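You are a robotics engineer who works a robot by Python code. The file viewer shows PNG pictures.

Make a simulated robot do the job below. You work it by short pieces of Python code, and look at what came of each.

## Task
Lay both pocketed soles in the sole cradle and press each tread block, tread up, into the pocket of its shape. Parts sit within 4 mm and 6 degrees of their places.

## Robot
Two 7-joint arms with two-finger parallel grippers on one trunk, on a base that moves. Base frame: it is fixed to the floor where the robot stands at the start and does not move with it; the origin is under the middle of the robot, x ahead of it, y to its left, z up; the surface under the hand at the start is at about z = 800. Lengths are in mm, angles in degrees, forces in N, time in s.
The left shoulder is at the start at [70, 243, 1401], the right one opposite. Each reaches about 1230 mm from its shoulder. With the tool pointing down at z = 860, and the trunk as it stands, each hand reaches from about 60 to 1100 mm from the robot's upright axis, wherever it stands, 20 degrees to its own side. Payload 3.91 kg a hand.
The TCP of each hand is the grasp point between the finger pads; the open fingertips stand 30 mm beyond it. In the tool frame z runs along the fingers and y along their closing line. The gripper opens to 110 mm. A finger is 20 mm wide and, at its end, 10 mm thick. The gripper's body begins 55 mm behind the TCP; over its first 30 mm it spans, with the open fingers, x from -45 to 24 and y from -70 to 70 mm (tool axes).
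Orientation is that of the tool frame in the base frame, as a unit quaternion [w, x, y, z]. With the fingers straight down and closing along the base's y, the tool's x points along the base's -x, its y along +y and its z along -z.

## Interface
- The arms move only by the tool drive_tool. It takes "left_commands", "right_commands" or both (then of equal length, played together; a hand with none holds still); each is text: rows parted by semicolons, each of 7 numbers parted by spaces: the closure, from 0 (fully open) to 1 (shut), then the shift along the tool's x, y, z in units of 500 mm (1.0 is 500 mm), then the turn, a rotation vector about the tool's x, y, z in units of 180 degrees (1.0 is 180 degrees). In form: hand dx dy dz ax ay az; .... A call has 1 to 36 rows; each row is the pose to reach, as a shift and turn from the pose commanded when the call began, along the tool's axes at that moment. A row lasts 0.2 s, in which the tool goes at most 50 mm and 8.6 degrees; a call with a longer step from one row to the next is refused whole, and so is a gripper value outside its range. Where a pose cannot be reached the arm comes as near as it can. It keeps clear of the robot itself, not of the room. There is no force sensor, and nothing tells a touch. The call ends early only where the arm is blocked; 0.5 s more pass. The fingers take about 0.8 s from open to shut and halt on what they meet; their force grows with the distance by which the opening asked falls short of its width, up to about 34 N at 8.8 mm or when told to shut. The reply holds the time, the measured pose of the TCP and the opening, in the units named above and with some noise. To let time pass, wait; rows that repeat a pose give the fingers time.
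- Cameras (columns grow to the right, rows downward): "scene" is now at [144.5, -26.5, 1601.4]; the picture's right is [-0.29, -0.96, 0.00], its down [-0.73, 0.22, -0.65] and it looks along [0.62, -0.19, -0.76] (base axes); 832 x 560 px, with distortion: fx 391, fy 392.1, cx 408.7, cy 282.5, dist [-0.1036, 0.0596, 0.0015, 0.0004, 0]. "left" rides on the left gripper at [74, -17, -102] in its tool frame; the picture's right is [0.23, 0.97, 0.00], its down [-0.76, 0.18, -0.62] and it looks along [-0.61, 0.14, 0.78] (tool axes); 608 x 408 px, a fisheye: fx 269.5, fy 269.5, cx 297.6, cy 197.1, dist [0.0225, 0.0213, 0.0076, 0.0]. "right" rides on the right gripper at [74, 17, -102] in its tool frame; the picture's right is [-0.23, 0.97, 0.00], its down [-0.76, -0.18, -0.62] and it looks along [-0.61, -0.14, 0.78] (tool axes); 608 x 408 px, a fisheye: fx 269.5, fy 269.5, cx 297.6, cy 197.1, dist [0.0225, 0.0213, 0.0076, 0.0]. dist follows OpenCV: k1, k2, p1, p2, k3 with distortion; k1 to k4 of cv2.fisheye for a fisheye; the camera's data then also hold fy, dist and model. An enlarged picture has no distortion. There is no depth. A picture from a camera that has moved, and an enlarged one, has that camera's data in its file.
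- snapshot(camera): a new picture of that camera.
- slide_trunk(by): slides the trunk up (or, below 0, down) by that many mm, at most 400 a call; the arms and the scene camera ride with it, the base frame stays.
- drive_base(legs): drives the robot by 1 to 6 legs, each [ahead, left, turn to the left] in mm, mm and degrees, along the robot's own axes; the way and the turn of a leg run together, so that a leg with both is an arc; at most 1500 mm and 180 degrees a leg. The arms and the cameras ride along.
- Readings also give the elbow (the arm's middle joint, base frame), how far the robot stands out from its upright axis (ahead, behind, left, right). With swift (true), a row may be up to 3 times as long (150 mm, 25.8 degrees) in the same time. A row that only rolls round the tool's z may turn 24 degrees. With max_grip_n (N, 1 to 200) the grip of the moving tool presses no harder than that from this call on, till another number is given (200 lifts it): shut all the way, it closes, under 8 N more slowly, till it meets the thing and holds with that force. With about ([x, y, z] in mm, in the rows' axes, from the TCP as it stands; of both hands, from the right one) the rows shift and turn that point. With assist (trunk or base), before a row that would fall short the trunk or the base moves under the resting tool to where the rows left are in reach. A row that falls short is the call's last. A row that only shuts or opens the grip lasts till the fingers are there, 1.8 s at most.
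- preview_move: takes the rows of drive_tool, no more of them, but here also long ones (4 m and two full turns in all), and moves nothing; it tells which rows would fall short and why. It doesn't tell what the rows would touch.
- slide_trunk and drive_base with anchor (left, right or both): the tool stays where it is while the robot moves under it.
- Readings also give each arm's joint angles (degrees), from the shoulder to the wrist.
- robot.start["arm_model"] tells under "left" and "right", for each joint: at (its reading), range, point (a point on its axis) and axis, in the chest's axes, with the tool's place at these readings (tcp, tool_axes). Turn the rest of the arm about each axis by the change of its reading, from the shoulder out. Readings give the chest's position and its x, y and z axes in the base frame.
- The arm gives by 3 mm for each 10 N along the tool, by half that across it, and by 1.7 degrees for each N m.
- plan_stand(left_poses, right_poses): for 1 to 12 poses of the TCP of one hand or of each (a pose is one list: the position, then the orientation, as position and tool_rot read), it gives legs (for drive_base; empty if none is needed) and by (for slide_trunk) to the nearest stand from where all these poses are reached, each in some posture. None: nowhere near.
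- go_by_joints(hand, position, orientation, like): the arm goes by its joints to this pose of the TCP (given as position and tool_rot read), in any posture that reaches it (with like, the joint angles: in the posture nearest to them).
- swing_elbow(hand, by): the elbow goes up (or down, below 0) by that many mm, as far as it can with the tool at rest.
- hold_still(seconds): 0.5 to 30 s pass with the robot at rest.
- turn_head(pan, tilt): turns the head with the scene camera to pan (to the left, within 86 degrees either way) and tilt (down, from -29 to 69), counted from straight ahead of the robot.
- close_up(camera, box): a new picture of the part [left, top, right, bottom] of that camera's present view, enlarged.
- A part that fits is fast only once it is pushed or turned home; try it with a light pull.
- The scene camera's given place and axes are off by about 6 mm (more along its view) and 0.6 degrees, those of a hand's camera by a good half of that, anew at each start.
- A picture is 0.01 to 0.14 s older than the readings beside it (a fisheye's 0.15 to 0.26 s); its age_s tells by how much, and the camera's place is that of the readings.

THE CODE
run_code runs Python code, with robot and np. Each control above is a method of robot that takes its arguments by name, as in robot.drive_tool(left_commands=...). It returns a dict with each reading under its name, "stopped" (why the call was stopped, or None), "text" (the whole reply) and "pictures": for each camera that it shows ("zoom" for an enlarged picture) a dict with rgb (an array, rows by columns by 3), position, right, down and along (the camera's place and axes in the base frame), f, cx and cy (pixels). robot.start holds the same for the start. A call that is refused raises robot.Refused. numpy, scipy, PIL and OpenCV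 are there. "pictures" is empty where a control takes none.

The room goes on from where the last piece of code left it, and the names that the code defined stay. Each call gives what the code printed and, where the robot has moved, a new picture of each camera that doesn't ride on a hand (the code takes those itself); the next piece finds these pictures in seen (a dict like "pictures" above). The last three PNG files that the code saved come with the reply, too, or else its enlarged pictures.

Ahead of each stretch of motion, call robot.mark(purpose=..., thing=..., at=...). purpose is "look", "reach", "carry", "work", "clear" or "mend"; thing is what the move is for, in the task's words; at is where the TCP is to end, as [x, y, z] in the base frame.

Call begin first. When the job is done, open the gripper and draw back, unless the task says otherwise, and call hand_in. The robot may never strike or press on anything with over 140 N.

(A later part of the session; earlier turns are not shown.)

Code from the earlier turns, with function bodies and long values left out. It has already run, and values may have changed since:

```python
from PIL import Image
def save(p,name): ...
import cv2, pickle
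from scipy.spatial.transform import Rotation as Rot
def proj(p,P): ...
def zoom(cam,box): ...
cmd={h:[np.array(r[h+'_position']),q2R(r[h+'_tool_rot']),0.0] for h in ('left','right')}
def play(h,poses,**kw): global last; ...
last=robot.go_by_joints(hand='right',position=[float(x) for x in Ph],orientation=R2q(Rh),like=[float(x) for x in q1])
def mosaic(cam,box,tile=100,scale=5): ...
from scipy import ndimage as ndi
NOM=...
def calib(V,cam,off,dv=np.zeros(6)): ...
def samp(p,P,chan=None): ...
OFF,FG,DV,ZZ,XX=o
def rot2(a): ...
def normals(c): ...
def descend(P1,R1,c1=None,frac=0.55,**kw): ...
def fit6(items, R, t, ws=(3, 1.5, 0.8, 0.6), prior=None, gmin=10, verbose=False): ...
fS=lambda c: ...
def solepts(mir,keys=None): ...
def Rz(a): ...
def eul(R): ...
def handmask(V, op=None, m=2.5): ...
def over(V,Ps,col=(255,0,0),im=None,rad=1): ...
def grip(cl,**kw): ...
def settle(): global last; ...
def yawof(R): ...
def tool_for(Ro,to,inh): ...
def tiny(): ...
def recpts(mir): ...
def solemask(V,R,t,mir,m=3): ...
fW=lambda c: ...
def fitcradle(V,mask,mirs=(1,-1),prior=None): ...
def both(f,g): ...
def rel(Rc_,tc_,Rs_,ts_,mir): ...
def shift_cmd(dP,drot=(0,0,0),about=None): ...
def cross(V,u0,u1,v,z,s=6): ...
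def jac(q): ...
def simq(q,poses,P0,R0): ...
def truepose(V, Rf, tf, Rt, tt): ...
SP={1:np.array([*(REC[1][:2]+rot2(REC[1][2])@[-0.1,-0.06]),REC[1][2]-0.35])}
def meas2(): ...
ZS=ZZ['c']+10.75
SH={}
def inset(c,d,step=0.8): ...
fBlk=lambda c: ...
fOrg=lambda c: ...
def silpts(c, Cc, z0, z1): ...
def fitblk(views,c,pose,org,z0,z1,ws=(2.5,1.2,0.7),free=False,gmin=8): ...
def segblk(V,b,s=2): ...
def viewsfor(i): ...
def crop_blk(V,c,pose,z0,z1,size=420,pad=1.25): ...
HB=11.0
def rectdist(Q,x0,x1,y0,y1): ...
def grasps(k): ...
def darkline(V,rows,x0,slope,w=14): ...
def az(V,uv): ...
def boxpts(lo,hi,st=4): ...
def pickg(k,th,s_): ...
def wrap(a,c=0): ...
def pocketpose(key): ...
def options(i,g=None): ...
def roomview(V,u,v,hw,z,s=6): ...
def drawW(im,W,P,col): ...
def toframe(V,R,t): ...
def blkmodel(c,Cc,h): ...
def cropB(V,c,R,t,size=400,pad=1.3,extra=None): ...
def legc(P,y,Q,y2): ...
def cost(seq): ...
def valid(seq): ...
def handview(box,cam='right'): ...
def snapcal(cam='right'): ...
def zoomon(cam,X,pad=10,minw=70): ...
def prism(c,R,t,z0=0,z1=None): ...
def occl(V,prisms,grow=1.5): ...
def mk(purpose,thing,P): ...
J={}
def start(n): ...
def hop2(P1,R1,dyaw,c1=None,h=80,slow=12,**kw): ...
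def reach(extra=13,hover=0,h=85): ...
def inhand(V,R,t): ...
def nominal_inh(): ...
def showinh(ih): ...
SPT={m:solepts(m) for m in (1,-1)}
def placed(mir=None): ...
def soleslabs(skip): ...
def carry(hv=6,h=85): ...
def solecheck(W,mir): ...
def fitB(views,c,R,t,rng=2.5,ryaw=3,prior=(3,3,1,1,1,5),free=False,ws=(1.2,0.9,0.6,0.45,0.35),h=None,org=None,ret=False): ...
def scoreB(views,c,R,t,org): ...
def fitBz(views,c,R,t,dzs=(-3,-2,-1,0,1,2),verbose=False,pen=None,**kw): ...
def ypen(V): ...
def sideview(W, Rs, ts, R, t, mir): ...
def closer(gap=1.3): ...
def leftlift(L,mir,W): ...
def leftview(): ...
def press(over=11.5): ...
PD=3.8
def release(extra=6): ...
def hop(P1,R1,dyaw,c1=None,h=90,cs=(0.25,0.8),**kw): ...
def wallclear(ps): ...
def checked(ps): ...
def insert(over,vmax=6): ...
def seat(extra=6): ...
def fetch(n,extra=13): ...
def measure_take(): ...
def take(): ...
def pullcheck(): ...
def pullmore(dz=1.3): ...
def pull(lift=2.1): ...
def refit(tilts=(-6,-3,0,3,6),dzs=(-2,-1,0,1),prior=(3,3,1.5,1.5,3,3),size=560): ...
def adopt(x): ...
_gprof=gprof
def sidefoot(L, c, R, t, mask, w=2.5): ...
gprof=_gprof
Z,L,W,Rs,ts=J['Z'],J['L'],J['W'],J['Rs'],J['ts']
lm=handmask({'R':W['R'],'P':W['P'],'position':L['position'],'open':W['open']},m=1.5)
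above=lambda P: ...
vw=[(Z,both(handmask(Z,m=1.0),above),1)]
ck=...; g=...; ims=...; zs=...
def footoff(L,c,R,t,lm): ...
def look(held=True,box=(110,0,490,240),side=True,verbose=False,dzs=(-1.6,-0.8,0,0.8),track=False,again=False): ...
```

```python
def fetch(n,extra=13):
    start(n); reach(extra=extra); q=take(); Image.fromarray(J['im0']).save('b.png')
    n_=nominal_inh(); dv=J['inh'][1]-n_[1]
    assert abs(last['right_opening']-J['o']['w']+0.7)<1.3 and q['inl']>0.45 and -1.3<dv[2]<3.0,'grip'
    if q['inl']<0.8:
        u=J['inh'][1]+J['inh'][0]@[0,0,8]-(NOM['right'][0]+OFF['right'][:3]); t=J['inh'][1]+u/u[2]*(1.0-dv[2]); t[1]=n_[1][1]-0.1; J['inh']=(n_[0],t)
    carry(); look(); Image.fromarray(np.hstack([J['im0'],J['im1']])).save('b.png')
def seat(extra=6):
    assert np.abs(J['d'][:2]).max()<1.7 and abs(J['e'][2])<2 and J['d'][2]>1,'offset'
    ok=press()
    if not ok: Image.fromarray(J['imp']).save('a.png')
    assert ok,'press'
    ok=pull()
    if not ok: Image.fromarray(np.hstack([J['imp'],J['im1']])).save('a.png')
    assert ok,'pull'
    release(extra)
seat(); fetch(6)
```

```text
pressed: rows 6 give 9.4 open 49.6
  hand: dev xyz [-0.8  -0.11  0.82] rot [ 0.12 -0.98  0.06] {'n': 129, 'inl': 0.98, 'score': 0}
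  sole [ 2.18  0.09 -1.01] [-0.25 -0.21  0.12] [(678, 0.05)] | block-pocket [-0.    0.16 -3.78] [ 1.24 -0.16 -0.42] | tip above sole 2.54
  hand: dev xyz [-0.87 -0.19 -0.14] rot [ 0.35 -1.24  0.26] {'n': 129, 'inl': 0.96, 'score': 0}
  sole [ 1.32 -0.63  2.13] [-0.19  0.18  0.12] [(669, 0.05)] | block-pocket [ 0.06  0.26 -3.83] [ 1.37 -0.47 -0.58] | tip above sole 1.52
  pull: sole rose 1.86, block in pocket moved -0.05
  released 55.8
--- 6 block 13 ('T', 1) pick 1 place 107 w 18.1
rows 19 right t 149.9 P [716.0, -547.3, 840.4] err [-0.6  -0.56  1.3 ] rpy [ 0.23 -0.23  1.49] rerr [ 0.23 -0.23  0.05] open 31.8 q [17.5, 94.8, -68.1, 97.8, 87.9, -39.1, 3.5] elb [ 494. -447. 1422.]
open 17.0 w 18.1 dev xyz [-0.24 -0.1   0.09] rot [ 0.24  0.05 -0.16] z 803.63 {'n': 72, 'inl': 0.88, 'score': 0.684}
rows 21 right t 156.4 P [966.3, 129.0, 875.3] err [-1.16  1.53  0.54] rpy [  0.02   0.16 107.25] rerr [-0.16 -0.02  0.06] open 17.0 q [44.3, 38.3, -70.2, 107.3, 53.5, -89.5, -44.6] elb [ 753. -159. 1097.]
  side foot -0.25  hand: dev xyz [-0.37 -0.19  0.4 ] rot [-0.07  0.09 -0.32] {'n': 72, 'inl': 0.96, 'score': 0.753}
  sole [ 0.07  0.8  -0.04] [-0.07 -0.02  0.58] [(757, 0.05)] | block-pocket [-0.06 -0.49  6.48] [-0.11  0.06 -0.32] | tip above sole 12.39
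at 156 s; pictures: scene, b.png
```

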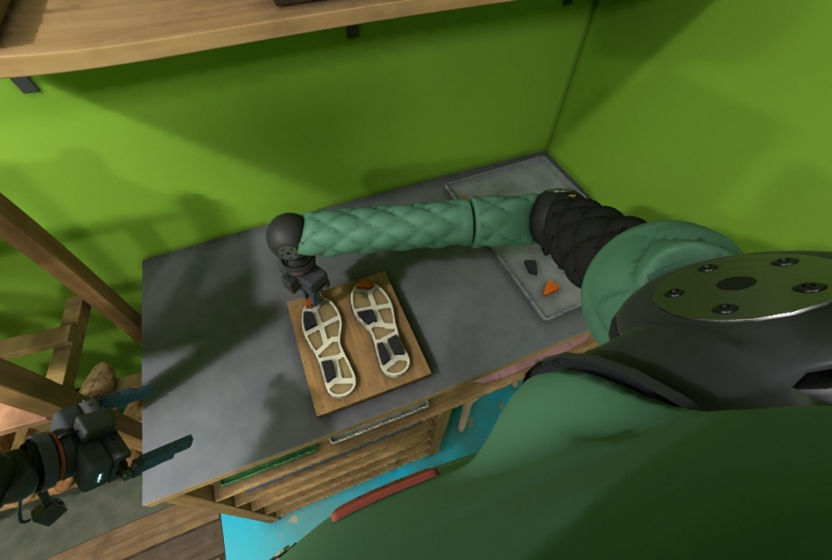

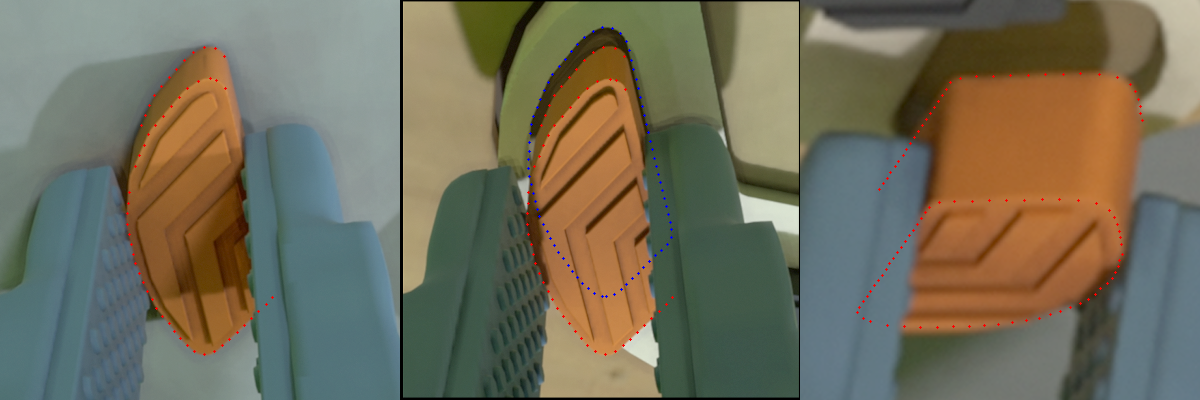

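```python
seat(); fetch(7)
```

```text
pressed: rows 6 give 12.7 open 17.0
  hand: dev xyz [-0.42 -0.14  0.19] rot [-0.11  0.02 -0.55] {'n': 48, 'inl': 0.98, 'score': 0}
  sole [0.14 0.03 1.13] [-0.17  0.23  0.53] [(638, 0.003)] | block-pocket [ 0.1   0.06 -3.98] [ 0.03 -0.05 -0.02] | tip above sole 1.71
  hand: dev xyz [-0.42 -0.14  0.12] rot [-0.14 -0.04 -0.53] {'n': 46, 'inl': 0.98, 'score': 0}
  sole [-0.   -0.44  0.92] [-0.17 -0.12  0.57] [(637, 0.007)] | block-pocket [ 0.05  0.02 -3.88] [ 0.05  0.24 -0.08] | tip above sole 1.74
  pull: sole rose 0.90, block in pocket moved 0.10
  released 24.0
--- 7 block 3 ('Bl', 1) pick 115 place -14 w 27.9
rows 18 right t 165.1 P [971.3, -474.5, 841.2] err [-0.52  0.26  2.1 ] rpy [ -0.01  -0.41 115.07] rerr [0.38 0.17 0.25] open 40.1 q [37.0, 71.9, -62.5, 81.1, 78.5, -64.3, -107.3] elb [ 608. -387. 1256.]
open 27.3 w 27.9 dev xyz [ 2.62 -0.06 -1.2 ] rot [-0.2   0.07 -0.29] z 805.58 {'n': 169, 'inl': 0.6, 'score': 0.432}
rows 21 right t 171.3 P [887.7, 165.9, 877.1] err [0.16 1.16 1.43] rpy [ -0.01   0.11 -13.55] rerr [0.01 0.11 0.1 ] open 27.3 q [32.4, 34.6, -61.5, 115.4, 44.8, -98.2, 78.5] elb [ 690. -143. 1023.]
  side foot -0.05  hand: dev xyz [1.19 0.58 1.52] rot [ 0.39 -0.25 -0.3 ] {'n': 165, 'inl': 0.7, 'score': 0.512}
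  sole [-0.06 -0.41  1.22] [-0.04  0.02  0.67] [(590, 0.049)] | block-pocket [1.08 1.81 5.74] [-0.35 -0.19 -0.29] | tip above sole 12.75
at 171 s; pictures: scene, b.png
```

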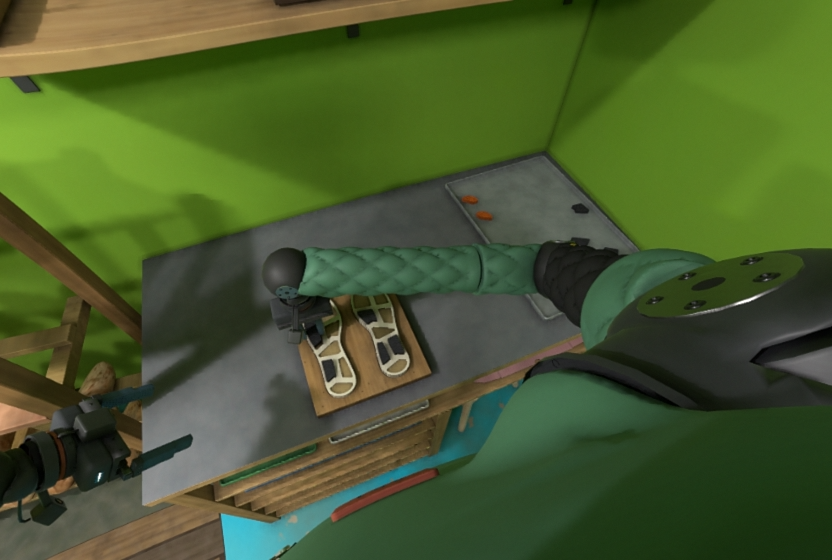

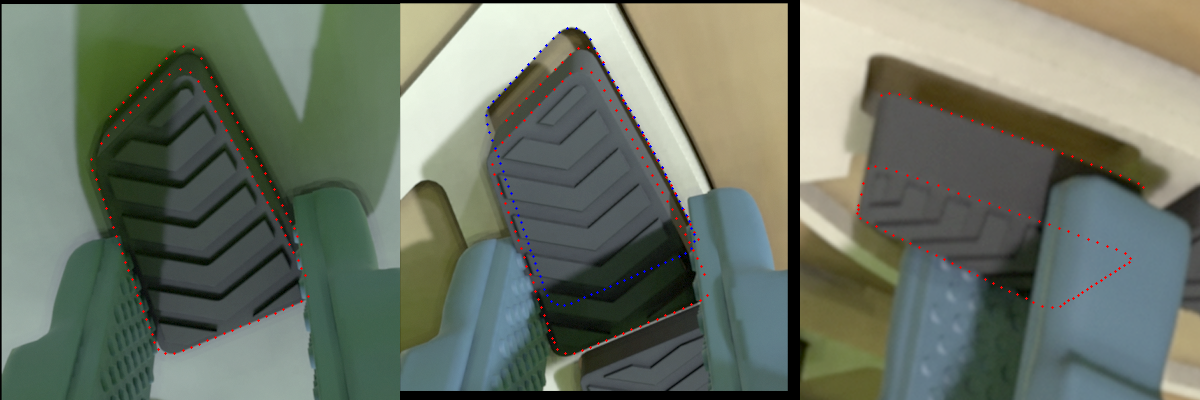

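```python
def fitH(V,mask,c,R,t,dzs,rng=1.5,ryaw=1.5,pz=0.8,zdev=0.8,verbose=False,search=True):
    # fit of a held block: sideways it is centred by the jaws
    org=J['b']['org']; n_=nominal_inh(); TR_=V['R']; Cc=V['position']; res=[]
    def ycen(R,t):
        ih=inhand(V,R,t); q=np.c_[c,0*c[:,0]+HB-2]@ih[0].T+ih[1]; q=q[np.abs(q[:,0])<=10]; return (q[:,1].max()+q[:,1].min())/2+0.12
    def pts(R,t):
        Vo=toframe(V,R,t); P,N,z,sil=blkmodel(c,Vo['position'],HB); X=np.c_[P,z]@R.T+t; uv=proj(V,X); h_,w_=V['rgb'].shape[:2]
        k=mask(X)&(uv[:,0]>8)&(uv[:,0]<w_-8)&(uv[:,1]>8)&(uv[:,1]<h_-8); return Vo,P[k],N[k],z[k],sil[k]
    for dz in dzs:
        m=t+R@[0,0,8]; d=(m-Cc)/abs((m-Cc)[2]); R1=R.copy(); t1=t-d*dz; t1=t1-TR_[:,1]*ycen(R1,t1); ey=(R1.T@TR_[:,1])[:2]; ex=(R1.T@TR_[:,0])[:2]
        if search:
            Vo,P,N,z,sil=pts(R1,t1); gc=(R1.T@(V['P']-t1))[:2]
            G=np.stack(np.meshgrid(np.arange(-rng,rng+.01,.1),np.arange(-.3,.31,.1),np.arange(-ryaw,ryaw+.01,.25),indexing='ij'),-1).reshape(-1,3)
            tt,g,ok=gprof(Vo,P,N,z,rng+ryaw*0.6+0.6,sil=sil,org=org); w=np.where(sil,1,.8)*ok; g=np.sqrt(g/(g+60))*w[:,None]; Pq=P-gc
            Jm=np.c_[N@ex,N@ey,np.radians(1)*(Pq[:,0]*N[:,1]-Pq[:,1]*N[:,0])]; idx=np.clip(np.round((G@Jm.T-tt[0])/0.04).astype(int),0,len(tt)-1)
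            S=g[np.arange(len(P)),idx].sum(1)/w.sum()-0.15*G[:,1]**2; x=G[S.argmax()]
            t1=t1+R1@np.r_[ex*x[0]+ey*x[1]+gc-rot2(x[2])@gc,0]; R1=R1@Rz(x[2])
        R00,t00=R1.copy(),t1.copy()
        for w in (0.45,0.35,0.3):
            Vo,P,N,z,sil=pts(R1,t1); tt,g,ok=gprof(Vo,P,N,z,w,sil=sil,org=org); j=g.argmax(1); gm=g.max(1); k=ok&(j>0)&(j<len(tt)-1)&(gm>10)
            sl=((P-Vo['position'][:2])*N).sum(1)/(Vo['position'][2]-z); n3=np.c_[N,sl]; Jm=np.c_[n3,np.radians(1)*np.cross(np.c_[P,z],n3)]; dd=tt[j]
            kw=k*np.where(sil,1,.8)*np.sqrt(gm/(gm+100))*1.2/np.sqrt(1+sl**2); wt=kw/0.25; Q=TR_.T@R1
            Pm=np.zeros((6,6)); Pm[:3,:3]=np.diag(1/np.array([3,.15,pz]))@Q; Pm[3:,3:]=np.diag(1/np.array([.4,.8,2]))@Q
            cur=np.r_[(TR_[:,0]@(t1-t00))/3,ycen(R1,t1)/.15,(TR_[:,2]@(t1-t00))/pz,np.degrees(TR_.T@Rot.from_matrix(R1@R00.T).as_rotvec())/[.4,.8,2]]
            for it in range(8):
                x=np.linalg.lstsq(np.vstack([Jm*wt[:,None],Pm]),np.r_[dd*wt,-cur],rcond=None)[0]; e=dd-Jm@x; wt=kw/0.25/np.sqrt(1+(e/.12)**2)/np.sqrt(1+(e/.3)**2)
            t1=t1+R1@x[:3]; R1=R1@Rot.from_rotvec(np.radians(x[3:])).as_matrix()
        inl=((np.abs(e)<0.2)&k).sum()/len(k); zd=inhand(V,R1,t1)[1][2]-n_[1][2]
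        s_=scoreB([(V,mask,1)],c,R1,t1,org)*(0.6+0.4*inl)-0.008*(zd-zdev)**2; res.append((s_,R1,t1,dict(n=len(k),inl=round(float(inl),2),score=round(float(s_),3))))
        if verbose: print(dz,showinh(inhand(V,R1,t1)),res[-1][3])
    return max(res,key=lambda x:x[0])[1:]
def look(box=(110,0,490,240),side=True,verbose=False,track=False,again=False):
    mir=J['key'][1]; W=J['W'] if again else calib(mosaic('right',list(box),tile=127,scale=4),'right',OFF['right']); ih=J.get('inh2',J['inh']) if track else J['inh']
    R,t=(W['R']@ih[0],W['P']+W['R']@ih[1]); hm=handmask(W,m=1.5)
    om=occl(W,placed()+[(J['c'],R,t,0,HB+1.2)],2.0); cc,NN=SPT[mir]
    Rs,ts,qs=fit6([(W,cc,NN,0,1,fS,both(hm,om),1)],Rz(SP[mir][2]),np.r_[SP[mir][:2],ZS],prior=[3,3,2,.3,.3,1],gmin=15)
    tp=ts+Rs@np.r_[SH[J['key']][1],0]
    Z=zoomon('right',prism(J['c'],R,t)); msk=both(handmask(Z,m=1.0),lambda P:(P-ts)@Rs[:,2]>0.5); ims=[]; zd=ih[1][2]-nominal_inh()[1][2]
    if track and side: R,t,q=fitH(Z,msk,J['c'],R,t,(0,),search=False,pz=.1,zdev=zd)
    elif track: R,t,q=fitB([(Z,msk,1)],J['c'],R,t,rng=0,prior=(.6,.3,.8,.6,1.5,1),ws=(0.6,0.45,0.35)); q['score']=0
    else: R,t,q=fitH(Z,msk,J['c'],R,t,[zd-a for a in (-1,-.3,.4,1.1,1.8,2.6)],verbose=verbose)
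    if side:
        L,lm,ql=sideview(W,Rs,ts,R,t,mir); J['L']=L; f=footoff(L,J['c'],R,t,lm); print('  side foot',None if f is None else round(f,2),end='')
        if f is not None and not track:
            sc=q['score']; R,t,q=fitH(Z,msk,J['c'],R,t,(0.6*f/1.1,),rng=.3,ryaw=.5,pz=.1); q['score']=sc
        ims=[cropB(L,J['c'],R,t,size=400,pad=1.4)]
    d=Rs.T@(t-tp); e=eul(Rs.T@R); J.update(W=W,Z=Z,Rb=R,tb=t,Rs=Rs,ts=ts,tp=tp,d=d,e=e,q=q,qs=qs)
    J['inh2']=inhand(W,R,t); print('  hand:',showinh(J['inh2']),{k:q[k] for k in('n','inl','score')})
    print('  sole',(ts-np.r_[SP[mir][:2],ZS]).round(2),(eul(Rs)-[0,0,SP[mir][2]]).round(2),qs,'| block-pocket',d.round(2),e.round(2),'| tip above sole %.2f'%((Rs.T@(W['P']-ts))[2]-30))
    pk=np.c_[SH[J['key']][0],np.zeros(len(SH[J['key']][0]))][::2]@Rs.T+tp
    J['im1']=np.hstack([cropB(Z,J['c'],R,t,size=400,pad=1.2,extra=pk)]+ims); return d,e
def measure_take():
    n_=nominal_inh(); V=snapcal(); R,t=V['R']@n_[0],V['P']+V['R']@n_[1]
    V=zoomon('right',prism(J['c'],R,t),pad=14); R=Rz(eul(R)[2])
    R,t,q=fitH(V,handmask(V,m=1.0),J['c'],R,t,(-2.4,-1.6,-.8,0,.8),rng=2.5,ryaw=2,pz=.5,zdev=0.9); J['inh']=inhand(V,R,t)
    print('open',last['right_opening'],'w',round(J['o']['w'],1),showinh(J['inh']),'z',round(t[2],2),{k:q[k] for k in('n','inl','score')}); J['im0']=cropB(V,J['c'],R,t); J['q0']=q
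    return q
look(again=True,verbose=True); Image.fromarray(J['im1']).resize((1200,600)).save('a.png')
```

```text
2.0 dev xyz [ 2.56 -0.13 -1.05] rot [ 0.09 -0.12 -0.11] {'n': 169, 'inl': 0.8, 'score': 0.485}
1.3 dev xyz [ 1.19 -0.04  0.44] rot [0.07 0.03 0.13] {'n': 169, 'inl': 0.76, 'score': 0.494}
0.6 dev xyz [ 0.91 -0.14  1.63] rot [0.11 0.17 0.02] {'n': 170, 'inl': 0.91, 'score': 0.573}
-0.10000000000000009 dev xyz [ 0.85 -0.14  1.76] rot [ 0.09  0.07 -0.05] {'n': 170, 'inl': 0.89, 'score': 0.567}
-0.8 dev xyz [ 0.76 -0.15  1.92] rot [ 0.08 -0.06 -0.12] {'n': 170, 'inl': 0.89, 'score': 0.564}
-1.6 dev xyz [ 0.7  -0.16  2.05] rot [ 0.09 -0.19 -0.17] {'n': 170, 'inl': 0.87, 'score': 0.555}
  side foot -0.35  hand: dev xyz [ 0.82 -0.15  1.83] rot [ 0.16  0.06 -0.07] {'n': 170, 'inl': 0.89, 'score': 0.573}
  sole [-0.06 -0.41  1.22] [-0.04  0.02  0.67] [(590, 0.049)] | block-pocket [1.42 1.06 5.43] [-0.1   0.11 -0.53] | tip above sole 12.75
at 171 s; pictures: a.png
```

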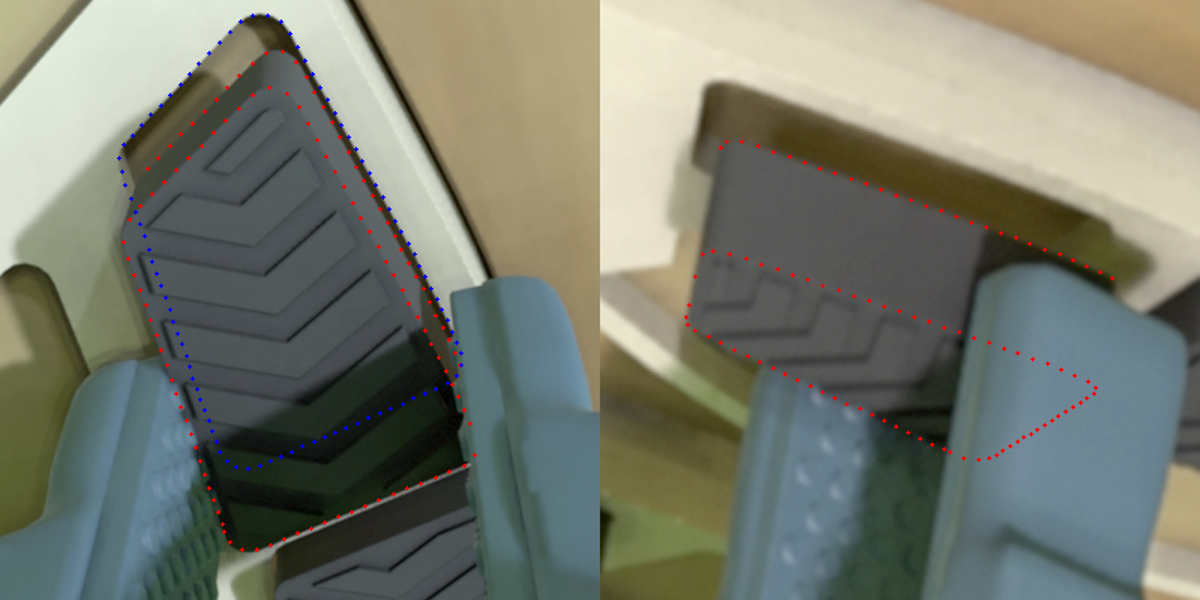

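```python
def finish(extra=6,lim=1.2):
    if np.linalg.norm(J['d'][:2])>lim or abs(J['e'][2])>1.3:
        closer(2.0); look(track=True); Image.fromarray(J['im1']).save('a.png'); assert np.linalg.norm(J['d'][:2])<1.2
    seat(extra)
finish(); fetch(8)
```

```text
side foot -0.0  hand: dev xyz [ 0.81 -0.18  1.82] rot [ 0.21 -0.02 -0.1 ] {'n': 170, 'inl': 0.95, 'score': 0.559}
  sole [-0.38 -0.22  0.5 ] [-0.05  0.07  0.56] [(539, 0.049)] | block-pocket [ 0.13 -0.75  2.17] [-0.24  0.06  0.02] | tip above sole 9.48
  pressed: rows 6 give 10.9 open 27.0
  hand: dev xyz [0.62 0.05 2.03] rot [ 0.3  -0.21  0.45] {'n': 106, 'inl': 0.39, 'score': 0}
  sole [ 1.02 -1.14  0.43] [-0.08  0.17  0.68] [(536, 0.047)] | block-pocket [ 0.35  0.23 -5.  ] [-0.24 -1.05 -0.47] | tip above sole 2.66
Traceback (most recent call last):
  File "code76", line 5, in <module>
    finish(); fetch(8)
    ~~~~~~^^
  File "code76", line 4, in finish
    seat(extra)
    ~~~~^^^^^^^
  File "code73", line 12, in seat
    assert ok,'press'
           ^^
AssertionError: press
at 174 s; pictures: scene, a.png
```

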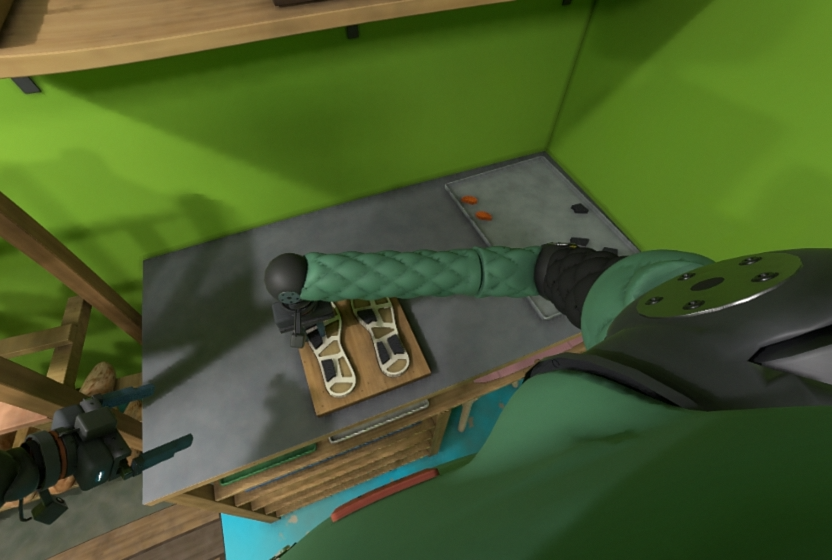

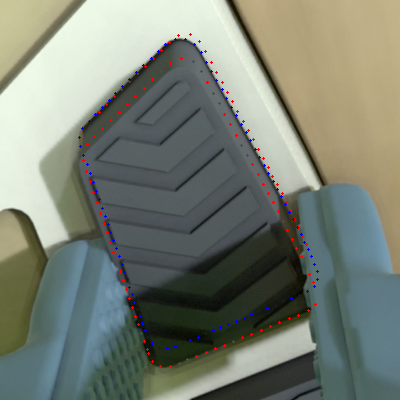

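```python
_look=look
def lookp(again=False):
    mir=J['key'][1]; W=J['W'] if again else calib(mosaic('right',[110,0,490,240],tile=127,scale=4),'right',OFF['right']); ih=J['inh2']
    R,t=(W['R']@ih[0],W['P']+W['R']@ih[1]); om=occl(W,placed()+[(J['c'],R,t,0,HB+1.2)],2.0); cc,NN=SPT[mir]
    Rs,ts,qs=fit6([(W,cc,NN,0,1,fS,both(handmask(W,m=1.5),om),1)],Rz(SP[mir][2]),np.r_[SP[mir][:2],ZS],prior=[3,3,2,.3,.3,1],gmin=15)
    tp=ts+Rs@np.r_[SH[J['key']][1],0]; Z=zoomon('right',prism(J['c'],R,t)); res=[]
    msk=both(handmask(Z,m=1.0),lambda P:(P-ts)@Rs[:,2]>4.5); vw=[(Z,msk,1)]; ts_=tp-Rs@[0,0,PD]; tsl=t+Rs[:,2]*((ts_-t)@Rs[:,2])
    for R0,t0_,rg in ((R,t,0),(R,tsl,0),(Rs,ts_,0.7)):
        R1,t1,q=fitB(vw,J['c'],R0,t0_,rng=rg,ryaw=1,prior=(.6,.6,.5,.8,.8,1),ws=(0.5,0.4,0.3)); q['score']=round(scoreB(vw,J['c'],R1,t1,J['b']['org'])*(0.6+0.4*q['inl']),3); res.append((q['score']+(0.02 if len(res)==0 else 0),R1,t1,q))
    _,R,t,q=max(res,key=lambda x:x[0]); d=Rs.T@(t-tp); e=eul(Rs.T@R); J.update(W=W,Z=Z,Rb=R,tb=t,Rs=Rs,ts=ts,tp=tp,d=d,e=e,q=q,qs=qs); J['inh2']=inhand(W,R,t)
    J['tip']=(Rs.T@(W['P']-ts))[2]-30; J['hp']=Rs.T@(W['P']+W['R']@[0,0,28]-ts)
    print('  in pocket',d.round(2),e.round(2),'inl',q['inl'],'scores',[r_[3]['score'] for r_ in res],'depth in hand %.2f tip above sole %.2f'%(J['inh2'][1][2]-nominal_inh()[1][2],J['tip']),qs)
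    J['im1']=cropB(Z,J['c'],R,t,size=400,pad=1.2)
def press(over=11.5):
    J['inhp']=J['inh2']; J['rb']=last['right_position'][2]-cmd['right'][0][2]
    ps=insert(over); play('right',ps); print('  pressed: rows',len(ps),'give %.1f'%(last['right_position'][2]-cmd['right'][0][2]-J['rb']),'open',last['right_opening'])
    return presscheck()
def presscheck(again=False):
    lookp(again); J['dp']=J['d'].copy(); J['tipp']=J['tip']; J['z0']=leftlift(leftview(),J['key'][1],J['W']); J['imp']=J['im1']
    return -4.6<J['d'][2]<-3.0 and np.abs(J['d'][:2]).max()<1.0 and np.abs(J['e']).max()<2.0 and J['q']['inl']>0.5
def pullcheck():
    settle(); lookp(); J['lift']=leftlift(leftview(),J['key'][1],J['W'])-J['z0']
    J['rel']=max(J['d'][2]-J['dp'][2],J['tip']-J['tipp']); print('  pull: sole rose %.2f, block in pocket moved %.2f'%(J['lift'],J['rel'])); return J['lift']>0.5 and J['rel']<0.45
ok=presscheck(True); Image.fromarray(J['im1']).save('a.png'); assert ok
assert pull(); release(); fetch(8)
```

```text
in pocket [ 0.51  0.11 -3.7 ] [ 0.07  0.33 -0.25] inl 0.8 scores [np.float64(0.345), np.float64(0.425), np.float64(0.487)] depth in hand 0.73 tip above sole 2.66 [(536, 0.047)]
  in pocket [ 0.4   0.12 -3.3 ] [ 0.06  0.07 -0.21] inl 0.82 scores [np.float64(0.506), np.float64(0.451), np.float64(0.474)] depth in hand 0.39 tip above sole 2.64 [(539, 0.049)]
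  pull: sole rose 0.34, block in pocket moved 0.40
  in pocket [ 0.15  0.02 -3.96] [-0.1   0.67 -0.29] inl 0.87 scores [np.float64(0.518), np.float64(0.539), np.float64(0.468)] depth in hand 1.24 tip above sole 2.80 [(550, 0.048)]
  pull: sole rose 1.44, block in pocket moved 0.14
  released 34.0
--- 8 block 1 ('H', -1) pick -131 place 99 w 22.5
rows 20 right t 182.1 P [989.0, -407.7, 838.7] err [ 0.53  0.8  -0.4 ] rpy [   0.      0.   -131.23] rerr [0.   0.   0.22] open 35.0 q [14.2, 57.6, -23.0, 85.4, 59.0, -81.9, 139.3] elb [ 570. -340. 1120.]
open 21.2 w 22.5 dev xyz [-0.48 -0.14 -0.08] rot [-0.04 -0.06  0.36] z 802.86 {'n': 112, 'inl': 0.94, 'score': 0.701}
Traceback (most recent call last):
  File "code77", line 25, in <module>
    assert pull(); release(); fetch(8)
                              ~~~~~^^^
  File "code73", line 7, in fetch
    carry(); look(); Image.fromarray(np.hstack([J['im0'],J['im1']])).save('b.png')
    ~~~~~^^
  File "code47", line 13, in carry
    ps=hop(P,R,o['y1']-o['y0'],h=h,acc=14); play('right',checked(ps)); settle(); print('rows',len(ps),end=' '); state()
                                                         ~~~~~~~^^^^
  File "code62", line 26, in checked
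    assert 'every row' in t,t
           ^^^^^^^^^^^^^^^^
AssertionError: right hand would fall short: row 25, 26, 27, 28, 29, 30, 31, 32, 33 (row 25: joint 6, 7 at its end (1 is at the shoulder); short by 9.0 mm and 158.0 degrees; another posture of the arm reaches the last pose; with assist the robot looks for a place from which the rows are in reach)
at 183 s; pictures: scene, a.png, b.png
```

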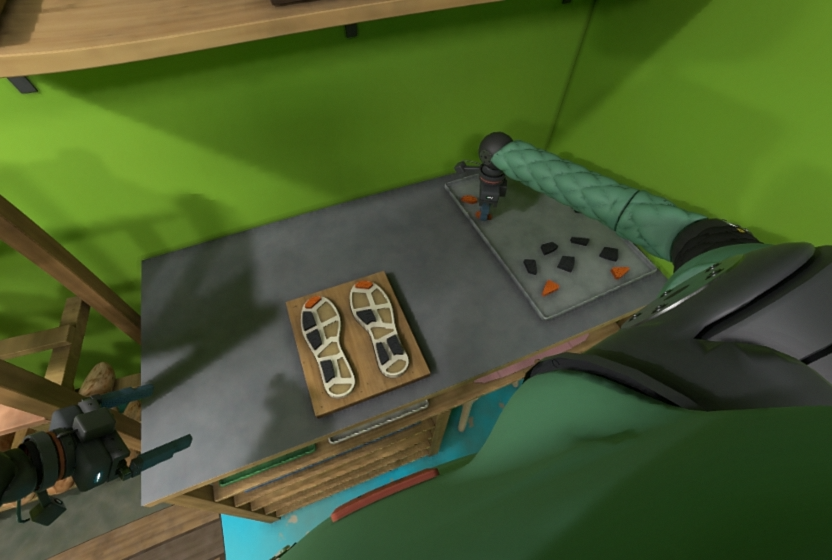

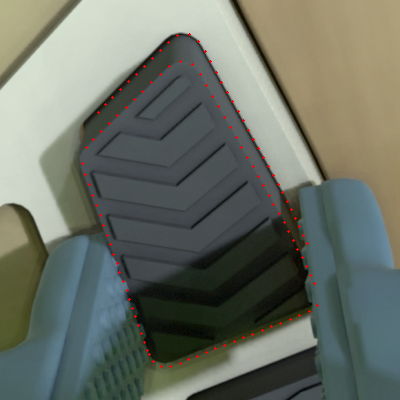

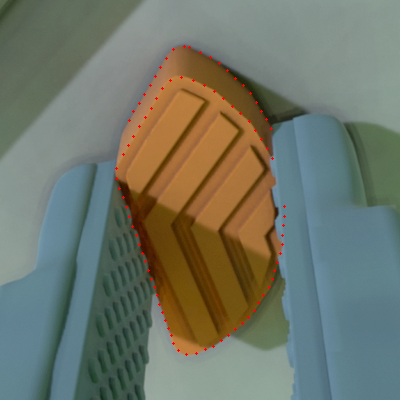

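```python
def rows_text(h,poses):
    P0,R0,_=cmd[h]; out=[]; prev=np.zeros(3)
    for P,R,c in poses:
        d=R0.T@(P-P0)/500; a=Rot.from_matrix(R0.T@R).as_rotvec()/np.pi; n=np.linalg.norm(a)
        if n>1e-6:
            alt=a/n*(n-2)
            if np.linalg.norm(alt-prev)<np.linalg.norm(a-prev): a=alt
        prev=a; out.append(' '.join('%.5f'%x for x in [np.clip(c,0,1),*d,*a]))
    return '; '.join(out)
carry(); look(); Image.fromarray(np.hstack([J['im0'],J['im1']])).save('b.png')
```

```text
rows 33 right t 191.1 P [724.6, 48.3, 874.7] err [0.39 1.13 0.11] rpy [ 0.09  0.07 99.08] rerr [-0.09  0.07 -0.18] open 21.2 q [24.4, 54.9, -67.3, 133.9, 41.7, -89.0, -27.5] elb [ 612. -300. 1103.]
  side foot -0.85  hand: dev xyz [-0.53 -0.05  0.18] rot [-0.16  0.1  -0.24] {'n': 112, 'inl': 0.89, 'score': 0.726}
  sole [2.62 0.31 0.05] [ 1.9  -0.53  1.76] [(353, 0.098)] | block-pocket [-2.33  3.47  7.09] [-2.15  0.68 -1.29] | tip above sole 12.79
at 191 s; pictures: scene, b.png
```

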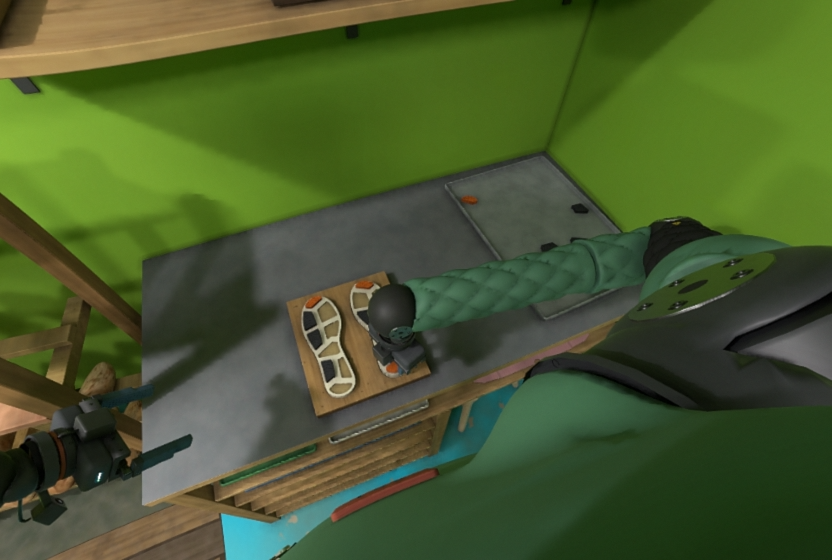

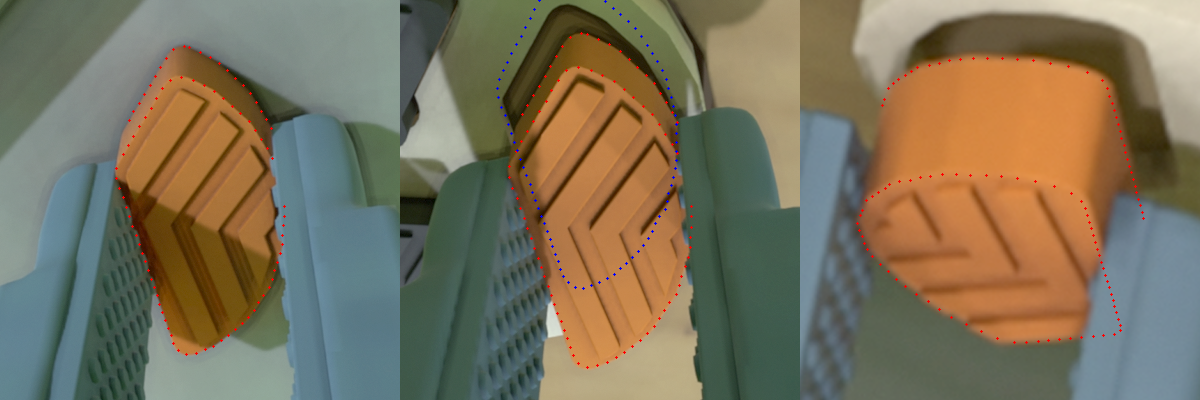

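```python
fSl=lambda c:np.log(c[...,1]*0.6+c[...,2]*0.4+10)*60
def fitsole(W,mir,mask,R=None,t=None):
    cc,NN=SPT[mir]; R=Rz(SP[mir][2]) if R is None else R; t=np.r_[SP[mir][:2],ZS] if t is None else t
    k=mask(np.c_[cc,0*cc[:,0]]@R.T+t); P,N=cc[k],NN[k]; Vo=toframe(W,R,t); piv=(R.T@(W['P']-t))[:2]
    tt=np.arange(-7,7,0.1); Q=P[:,None]+N[:,None]*tt[None,:,None]; F=fSl(samp(Vo,np.dstack([Q,np.zeros(Q.shape[:2])])))
    g=np.nan_to_num(ndi.gaussian_filter1d(F,3,axis=1,order=1)/0.1); g=np.clip(g,0,None); g=g/(g+25)
    sl=((P-Vo['position'][:2])*N).sum(1)/Vo['position'][2]; Pq=P-piv; Jm=np.c_[N,sl,np.radians(1)*(Pq[:,0]*N[:,1]-Pq[:,1]*N[:,0])]
    sub=slice(None,None,max(1,len(P)//400)); Js,gs=Jm[sub],g[sub]; best=(-1,None); a=np.arange(-3.5,3.51,0.25)
    for z in np.arange(-2.5,3.6,0.5):
        G=np.stack(np.meshgrid(a,a,[z],np.arange(-0.9,0.91,0.3),indexing='ij'),-1).reshape(-1,4); idx=np.clip(np.round((G@Js.T-tt[0])/0.1).astype(int),0,len(tt)-1)
        S=gs[np.arange(len(gs)),idx].mean(1); i=S.argmax()
        if S[i]>best[0]: best=(S[i],G[i])
    x=best[1]; t=t+R@np.r_[x[:2]+piv-rot2(x[3])@piv,x[2]]; R=R@Rz(x[3])
    R,t,q=fit6([(W,cc,NN,0,1,fSl,mask,1)],R,t,ws=(0.8,0.6,0.45),prior=[2,2,1.5,.12,.12,.5],gmin=10); return R,t,q+[round(float(best[0]),2)]
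def solefit(W,R,t):
    mir=J['key'][1]; return fitsole(W,mir,both(handmask(W,m=1.5),occl(W,placed()+[(J['c'],R,t,0,HB+1.2)],1.5)))
BOX=[70,0,530,240]
def look(side=True,verbose=False,track=False,again=False):
    mir=J['key'][1]; W=J['W'] if again else calib(mosaic('right',BOX,tile=120,scale=4),'right',OFF['right']); ih=J.get('inh2',J['inh']) if track else J['inh']
    R,t=(W['R']@ih[0],W['P']+W['R']@ih[1]); Rs,ts,qs=solefit(W,R,t)
    tp=ts+Rs@np.r_[SH[J['key']][1],0]
    Z=zoomon('right',prism(J['c'],R,t)); msk=both(handmask(Z,m=1.0),lambda P:(P-ts)@Rs[:,2]>0.5); ims=[]; zd=ih[1][2]-nominal_inh()[1][2]
    if track: R,t,q=fitH(Z,msk,J['c'],R,t,(0,),search=False,pz=.1,zdev=zd)
    else: R,t,q=fitH(Z,msk,J['c'],R,t,[zd-a for a in (-1,-.3,.4,1.1,1.8,2.6)],verbose=verbose)
    if side:
        L,lm,ql=sideview(W,Rs,ts,R,t,mir); J['L']=L; f=footoff(L,J['c'],R,t,lm); print('  side foot',None if f is None else round(f,2),end='')
        if f is not None and not track:
            sc=q['score']; R,t,q=fitH(Z,msk,J['c'],R,t,(0.6*f/1.1,),rng=.3,ryaw=.5,pz=.1); q['score']=sc
        ims=[cropB(L,J['c'],R,t,size=400,pad=1.4)]
    d=Rs.T@(t-tp); e=eul(Rs.T@R); J.update(W=W,Z=Z,Rb=R,tb=t,Rs=Rs,ts=ts,tp=tp,d=d,e=e,q=q,qs=qs)
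    J['inh2']=inhand(W,R,t); print('  hand:',showinh(J['inh2']),{k:q[k] for k in('n','inl','score')})
    print('  sole',(ts-np.r_[SP[mir][:2],ZS]).round(2),(eul(Rs)-[0,0,SP[mir][2]]).round(2),qs,'| block-pocket',d.round(2),e.round(2),'| tip above sole %.2f'%((Rs.T@(W['P']-ts))[2]-30))
    pk=np.c_[SH[J['key']][0],np.zeros(len(SH[J['key']][0]))][::2]@Rs.T+tp
    J['im1']=np.hstack([cropB(Z,J['c'],R,t,size=400,pad=1.35,extra=pk)]+ims); return d,e
def lookp(again=False):
    mir=J['key'][1]; W=J['W'] if again else calib(mosaic('right',BOX,tile=120,scale=4),'right',OFF['right']); ih=J['inh2']
    R,t=(W['R']@ih[0],W['P']+W['R']@ih[1]); Rs,ts,qs=solefit(W,R,t)
    tp=ts+Rs@np.r_[SH[J['key']][1],0]; Z=zoomon('right',prism(J['c'],R,t)); res=[]
    msk=both(handmask(Z,m=1.0),lambda P:(P-ts)@Rs[:,2]>4.5); vw=[(Z,msk,1)]; ts_=tp-Rs@[0,0,PD]; tsl=t+Rs[:,2]*((ts_-t)@Rs[:,2])
    for R0,t0_,rg in ((R,t,0),(R,tsl,0),(Rs,ts_,0.7)):
        R1,t1,q=fitB(vw,J['c'],R0,t0_,rng=rg,ryaw=1,prior=(.6,.6,.5,.8,.8,1),ws=(0.5,0.4,0.3)); q['score']=round(float(scoreB(vw,J['c'],R1,t1,J['b']['org'])*(0.6+0.4*q['inl'])),3); res.append((q['score']+(0.02 if len(res)==0 else 0),R1,t1,q))
    _,R,t,q=max(res,key=lambda x:x[0]); d=Rs.T@(t-tp); e=eul(Rs.T@R); J.update(W=W,Z=Z,Rb=R,tb=t,Rs=Rs,ts=ts,tp=tp,d=d,e=e,q=q,qs=qs); J['inh2']=inhand(W,R,t)
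    J['tip']=(Rs.T@(W['P']-ts))[2]-30
    print('  in pocket',d.round(2),e.round(2),'inl',q['inl'],'scores',[r_[3]['score'] for r_ in res],'depth in hand %.2f tip above sole %.2f'%(J['inh2'][1][2]-nominal_inh()[1][2],J['tip']),qs)
    J['im1']=cropB(Z,J['c'],R,t,size=400,pad=1.2)
def showall():
    W=J['W']; cc=SPT[J['key'][1]][0]; im=(255*(W['rgb']/255.)**.7).astype(np.uint8); im=over(W,np.c_[cc,0*cc[:,0]][::2]@J['Rs'].T+J['ts'],im=im,col=(0,0,255),rad=2)
    Image.fromarray(im).resize((1150,600)).save('a.png')
look(); showall(); Image.fromarray(J['im1']).save('b.png')
```

```text
side foot -1.35  hand: dev xyz [-0.62 -0.01  0.46] rot [-0.15  0.17 -0.54] {'n': 113, 'inl': 0.88, 'score': 0.73}
  sole [2.28 0.37 0.72] [ 0.09 -0.11  0.25] [(578, 0.05), 0.53] | block-pocket [-2.03  0.89  5.42] [-0.39  0.27  0.53] | tip above sole 11.39
at 191 s; pictures: a.png, b.png
```

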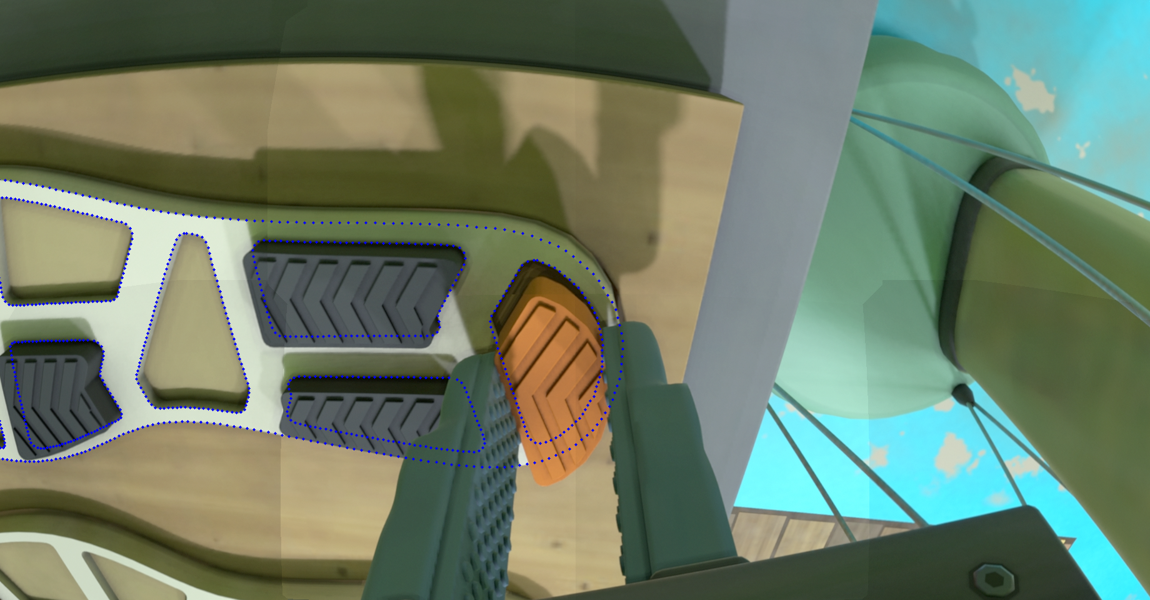

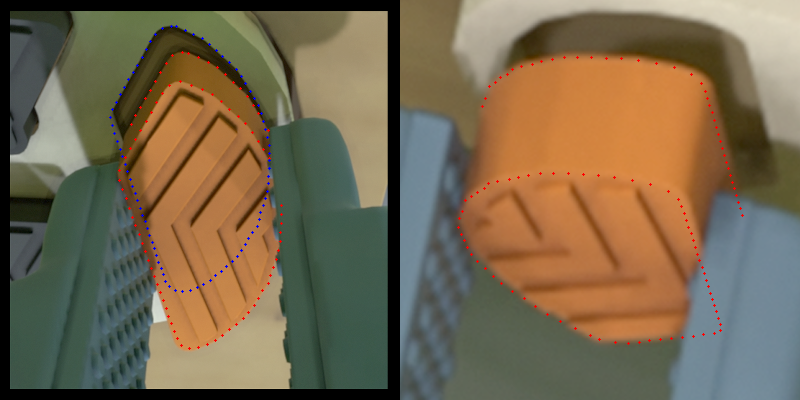

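```python
finish(extra=2.2)
SP[-1][:2]+=rot2(SP[-1][2])@[1.3,-0.3]; SP[1][2]+=0.35
save(zoom('left',[190,55,300,125]),'b.png')
```

```text
side foot 0.75  hand: dev xyz [-0.59 -0.05  0.46] rot [-0.23  0.25 -0.46] {'n': 113, 'inl': 0.88, 'score': 0.676}
  sole [ 1.71 -0.59 -0.17] [ 0.01 -0.22  0.19] [(558, 0.05), 0.57] | block-pocket [ 0.82 -0.08  3.04] [-0.55  0.37 -0.05] | tip above sole 9.01
  pressed: rows 6 give 10.9 open 21.2
  in pocket [ 0.18 -0.19 -3.66] [ 0.14  0.24 -0.62] inl 1.0 scores [0.819, 0.819, 0.819] depth in hand 0.16 tip above sole 2.00 [(493, 0.05), 0.59]
  in pocket [ 0.16 -0.23 -3.4 ] [ 0.33  0.43 -0.63] inl 1.0 scores [0.818, 0.818, 0.818] depth in hand -0.01 tip above sole 2.09 [(484, 0.049), 0.6]
  pull: sole rose -0.14, block in pocket moved 0.26
  in pocket [ 0.18 -0.27 -3.24] [ 0.33  0.43 -0.62] inl 1.0 scores [0.819, 0.819, 0.818] depth in hand -0.09 tip above sole 2.17 [(501, 0.049), 0.58]
  pull: sole rose 1.08, block in pocket moved 0.41
  released 24.5
at 197 s; pictures: scene, a.png, b.png
```

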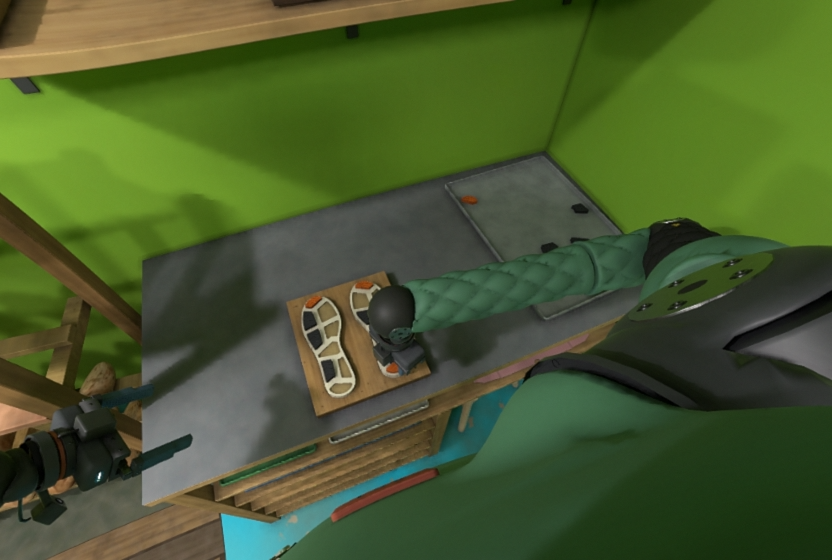

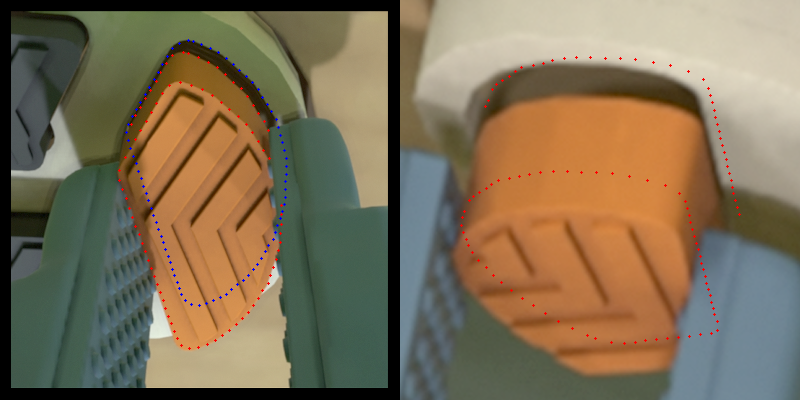

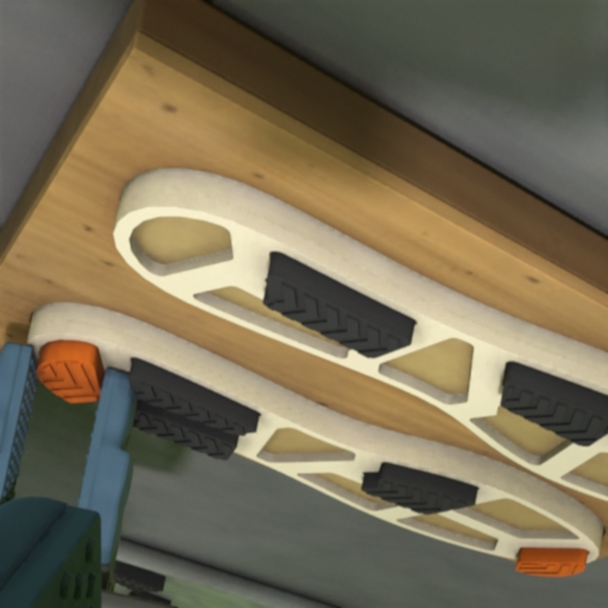

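```python
def shiftfit(L,cc,NN,R,t,mask,rmm=5):
    X=np.c_[cc,0*cc[:,0]]@R.T+t; k=mask(X); X=X[k]; N3=np.c_[NN,0*NN[:,0]][k]@R.T; T3=np.cross(N3,R[:,2])
    uv=proj(L,X); tg=proj(L,X+T3*0.5)-uv; n=np.c_[tg[:,1],-tg[:,0]]; n/=np.linalg.norm(n,axis=1)[:,None]; n*=np.sign(((proj(L,X+N3*0.5)-uv)*n).sum(1))[:,None]
    F=cv2.GaussianBlur(fSl(L['rgb'].astype(np.float32)),(0,0),1.2); gx=cv2.Sobel(F,cv2.CV_32F,1,0)/8; gy=cv2.Sobel(F,cv2.CV_32F,0,1)/8
    dist=(X.mean(0)-L['position'])@L['along']; pm=L['f']/dist; r_=int(rmm*pm); h_,w_=F.shape; best=(-9,None)
    for du in range(-r_,r_+1):
        dv=np.arange(-r_,r_+1); u=np.clip(np.round(uv[:,0]+du).astype(int),0,w_-1); v=np.clip(np.round(uv[:,1][None]+dv[:,None]).astype(int),0,h_-1)
        g=gx[v,u[None]]*n[:,0]+gy[v,u[None]]*n[:,1]; S=(g/(np.abs(g)+6)).mean(1)
        if S.max()>best[0]: best=(S.max(),(du,dv[S.argmax()]))
    du,dv=best[1]; return t+(L['right']*du+L['down']*dv)/pm
def sideview(W,Rs,ts,R,t,mir):
    pts_=np.c_[SPT[mir][0],np.zeros(len(SPT[mir][0]))]@Rs.T+ts; near=np.linalg.norm(pts_[:,:2]-t[:2],axis=1)<100
    L=zoomon('left',np.vstack([pts_[near],prism(J['c'],R,t)]),pad=6,minw=60)
    def hmask(L): return handmask({'R':W['R'],'P':W['P'],'position':L['position'],'open':W['open']},m=2)
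    blk=placed()+[(J['c'],R,t,0,HB+1.2)]; t1=shiftfit(L,*SPT[mir],Rs,ts,both(hmask(L),occl(L,blk,1.0)))
    L=dict(L); L['position']=L['position']-(t1-ts)
    Rl,tl,ql=fit6([(L,*SPT[mir],0,1,fS,both(hmask(L),occl(L,blk,1.5)),1)],Rs,ts,ws=(1.5,0.8,0.6),prior=[1,1,1,.08,.08,.15],gmin=8)
    L2=toframe(toframe(L,Rl,tl),Rs.T,-Rs.T@ts)
    return L2,both(hmask(L2),occl(L2,[p for p in placed() if np.linalg.norm(p[2]-L2['position'])<np.linalg.norm(t-L2['position'])-8],0.8)),ql
def leftlift(L,mir,W):
    z=[]; t0=np.r_[SP[1][:2],ZS]; t1=shiftfit(L,*SPT[1],Rz(SP[1][2]),t0,occl(L,placed(),1.0)); L=dict(L); L['position']=L['position']-(t1-t0)
    hm=both(handmask({'R':W['R'],'P':W['P'],'position':L['position'],'open':W['open']},m=3),occl(L,placed()+[(J['c'],J['Rb'],J['tb'],0,HB+1.2)],2))
    for m in (mir,-mir):
        R0=Rz(SP[m][2]); t0=np.r_[SP[m][:2],ZS]; t1=shiftfit(L,*SPT[m],R0,t0,hm,rmm=3.5)
        Rl,tl,ql=fit6([(L,*SPT[m],0,1,fS,hm,1)],R0,t1,ws=(2,1.2,0.8,0.6),prior=[1,.15,3,.1,1.5,.1],gmin=8)
        A=tl+Rl@(np.r_[SH[J['key']][1],0] if m==mir else [20,0,0]); d=A-L['position']; A0=t0+R0@(np.r_[SH[J['key']][1],0] if m==mir else [20,0,0])
        z.append(L['position'][2]+d[2]*np.linalg.norm((A0-L['position'])[:2])/np.linalg.norm(d[:2]))
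    return z[0]-z[1]
def pull(lift=2.4):
    P,R,c0=cmd['right']; slip=min(0,J['tip']+PD-(J['inhp'][1][2]-30))
    z=0.85*(J['zfloor']-0.9+slip)+0.15*(last['right_position'][2]-J['rb'])+lift; P1=np.r_[P[:2],z]; mk('work','light pull on the tread block',P1)
    play('right',descend(P1,R,vmax=6,acc=5)); ok=pullcheck()
    if not ok and J['lift']<=0.5 and J['rel']<0.45: ok=pullmore()
    return ok
fetch(9)
```

```text
--- 9 block 7 ('Bm', 1) pick -1 place 88 w 35.2
rows 21 right t 202.4 P [859.1, -668.3, 839.6] err [0.5  0.37 0.5 ] rpy [ 0.23 -0.23 -1.15] rerr [ 0.23 -0.23  0.29] open 48.1 q [20.7, 79.5, -51.1, 69.2, 91.3, -58.1, -13.7] elb [ 544. -421. 1295.]
open 34.5 w 35.2 dev xyz [ 1.51 -0.27  0.16] rot [0.31 0.64 0.58] z 804.37 {'n': 174, 'inl': 0.91, 'score': 0.639}
rows 22 right t 209.1 P [879.3, 126.0, 876.2] err [1.37 1.24 1.37] rpy [ 0.16  0.16 89.03] rerr [-0.16  0.16 -0.25] open 34.5 q [37.1, 41.2, -68.0, 117.6, 49.0, -92.6, -21.6] elb [ 706. -189. 1069.]
  side foot -0.65  hand: dev xyz [ 1.14 -0.27  0.68] rot [ 0.27 -0.29  0.49] {'n': 173, 'inl': 0.97, 'score': 0.564}
  sole [0.67 0.3  0.48] [-0.1  -0.11  0.22] [(918, 0.05), 0.66] | block-pocket [0.39 1.   5.71] [ 0.23  0.06 -0.35] | tip above sole 11.90
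at 209 s; pictures: scene, b.png
```

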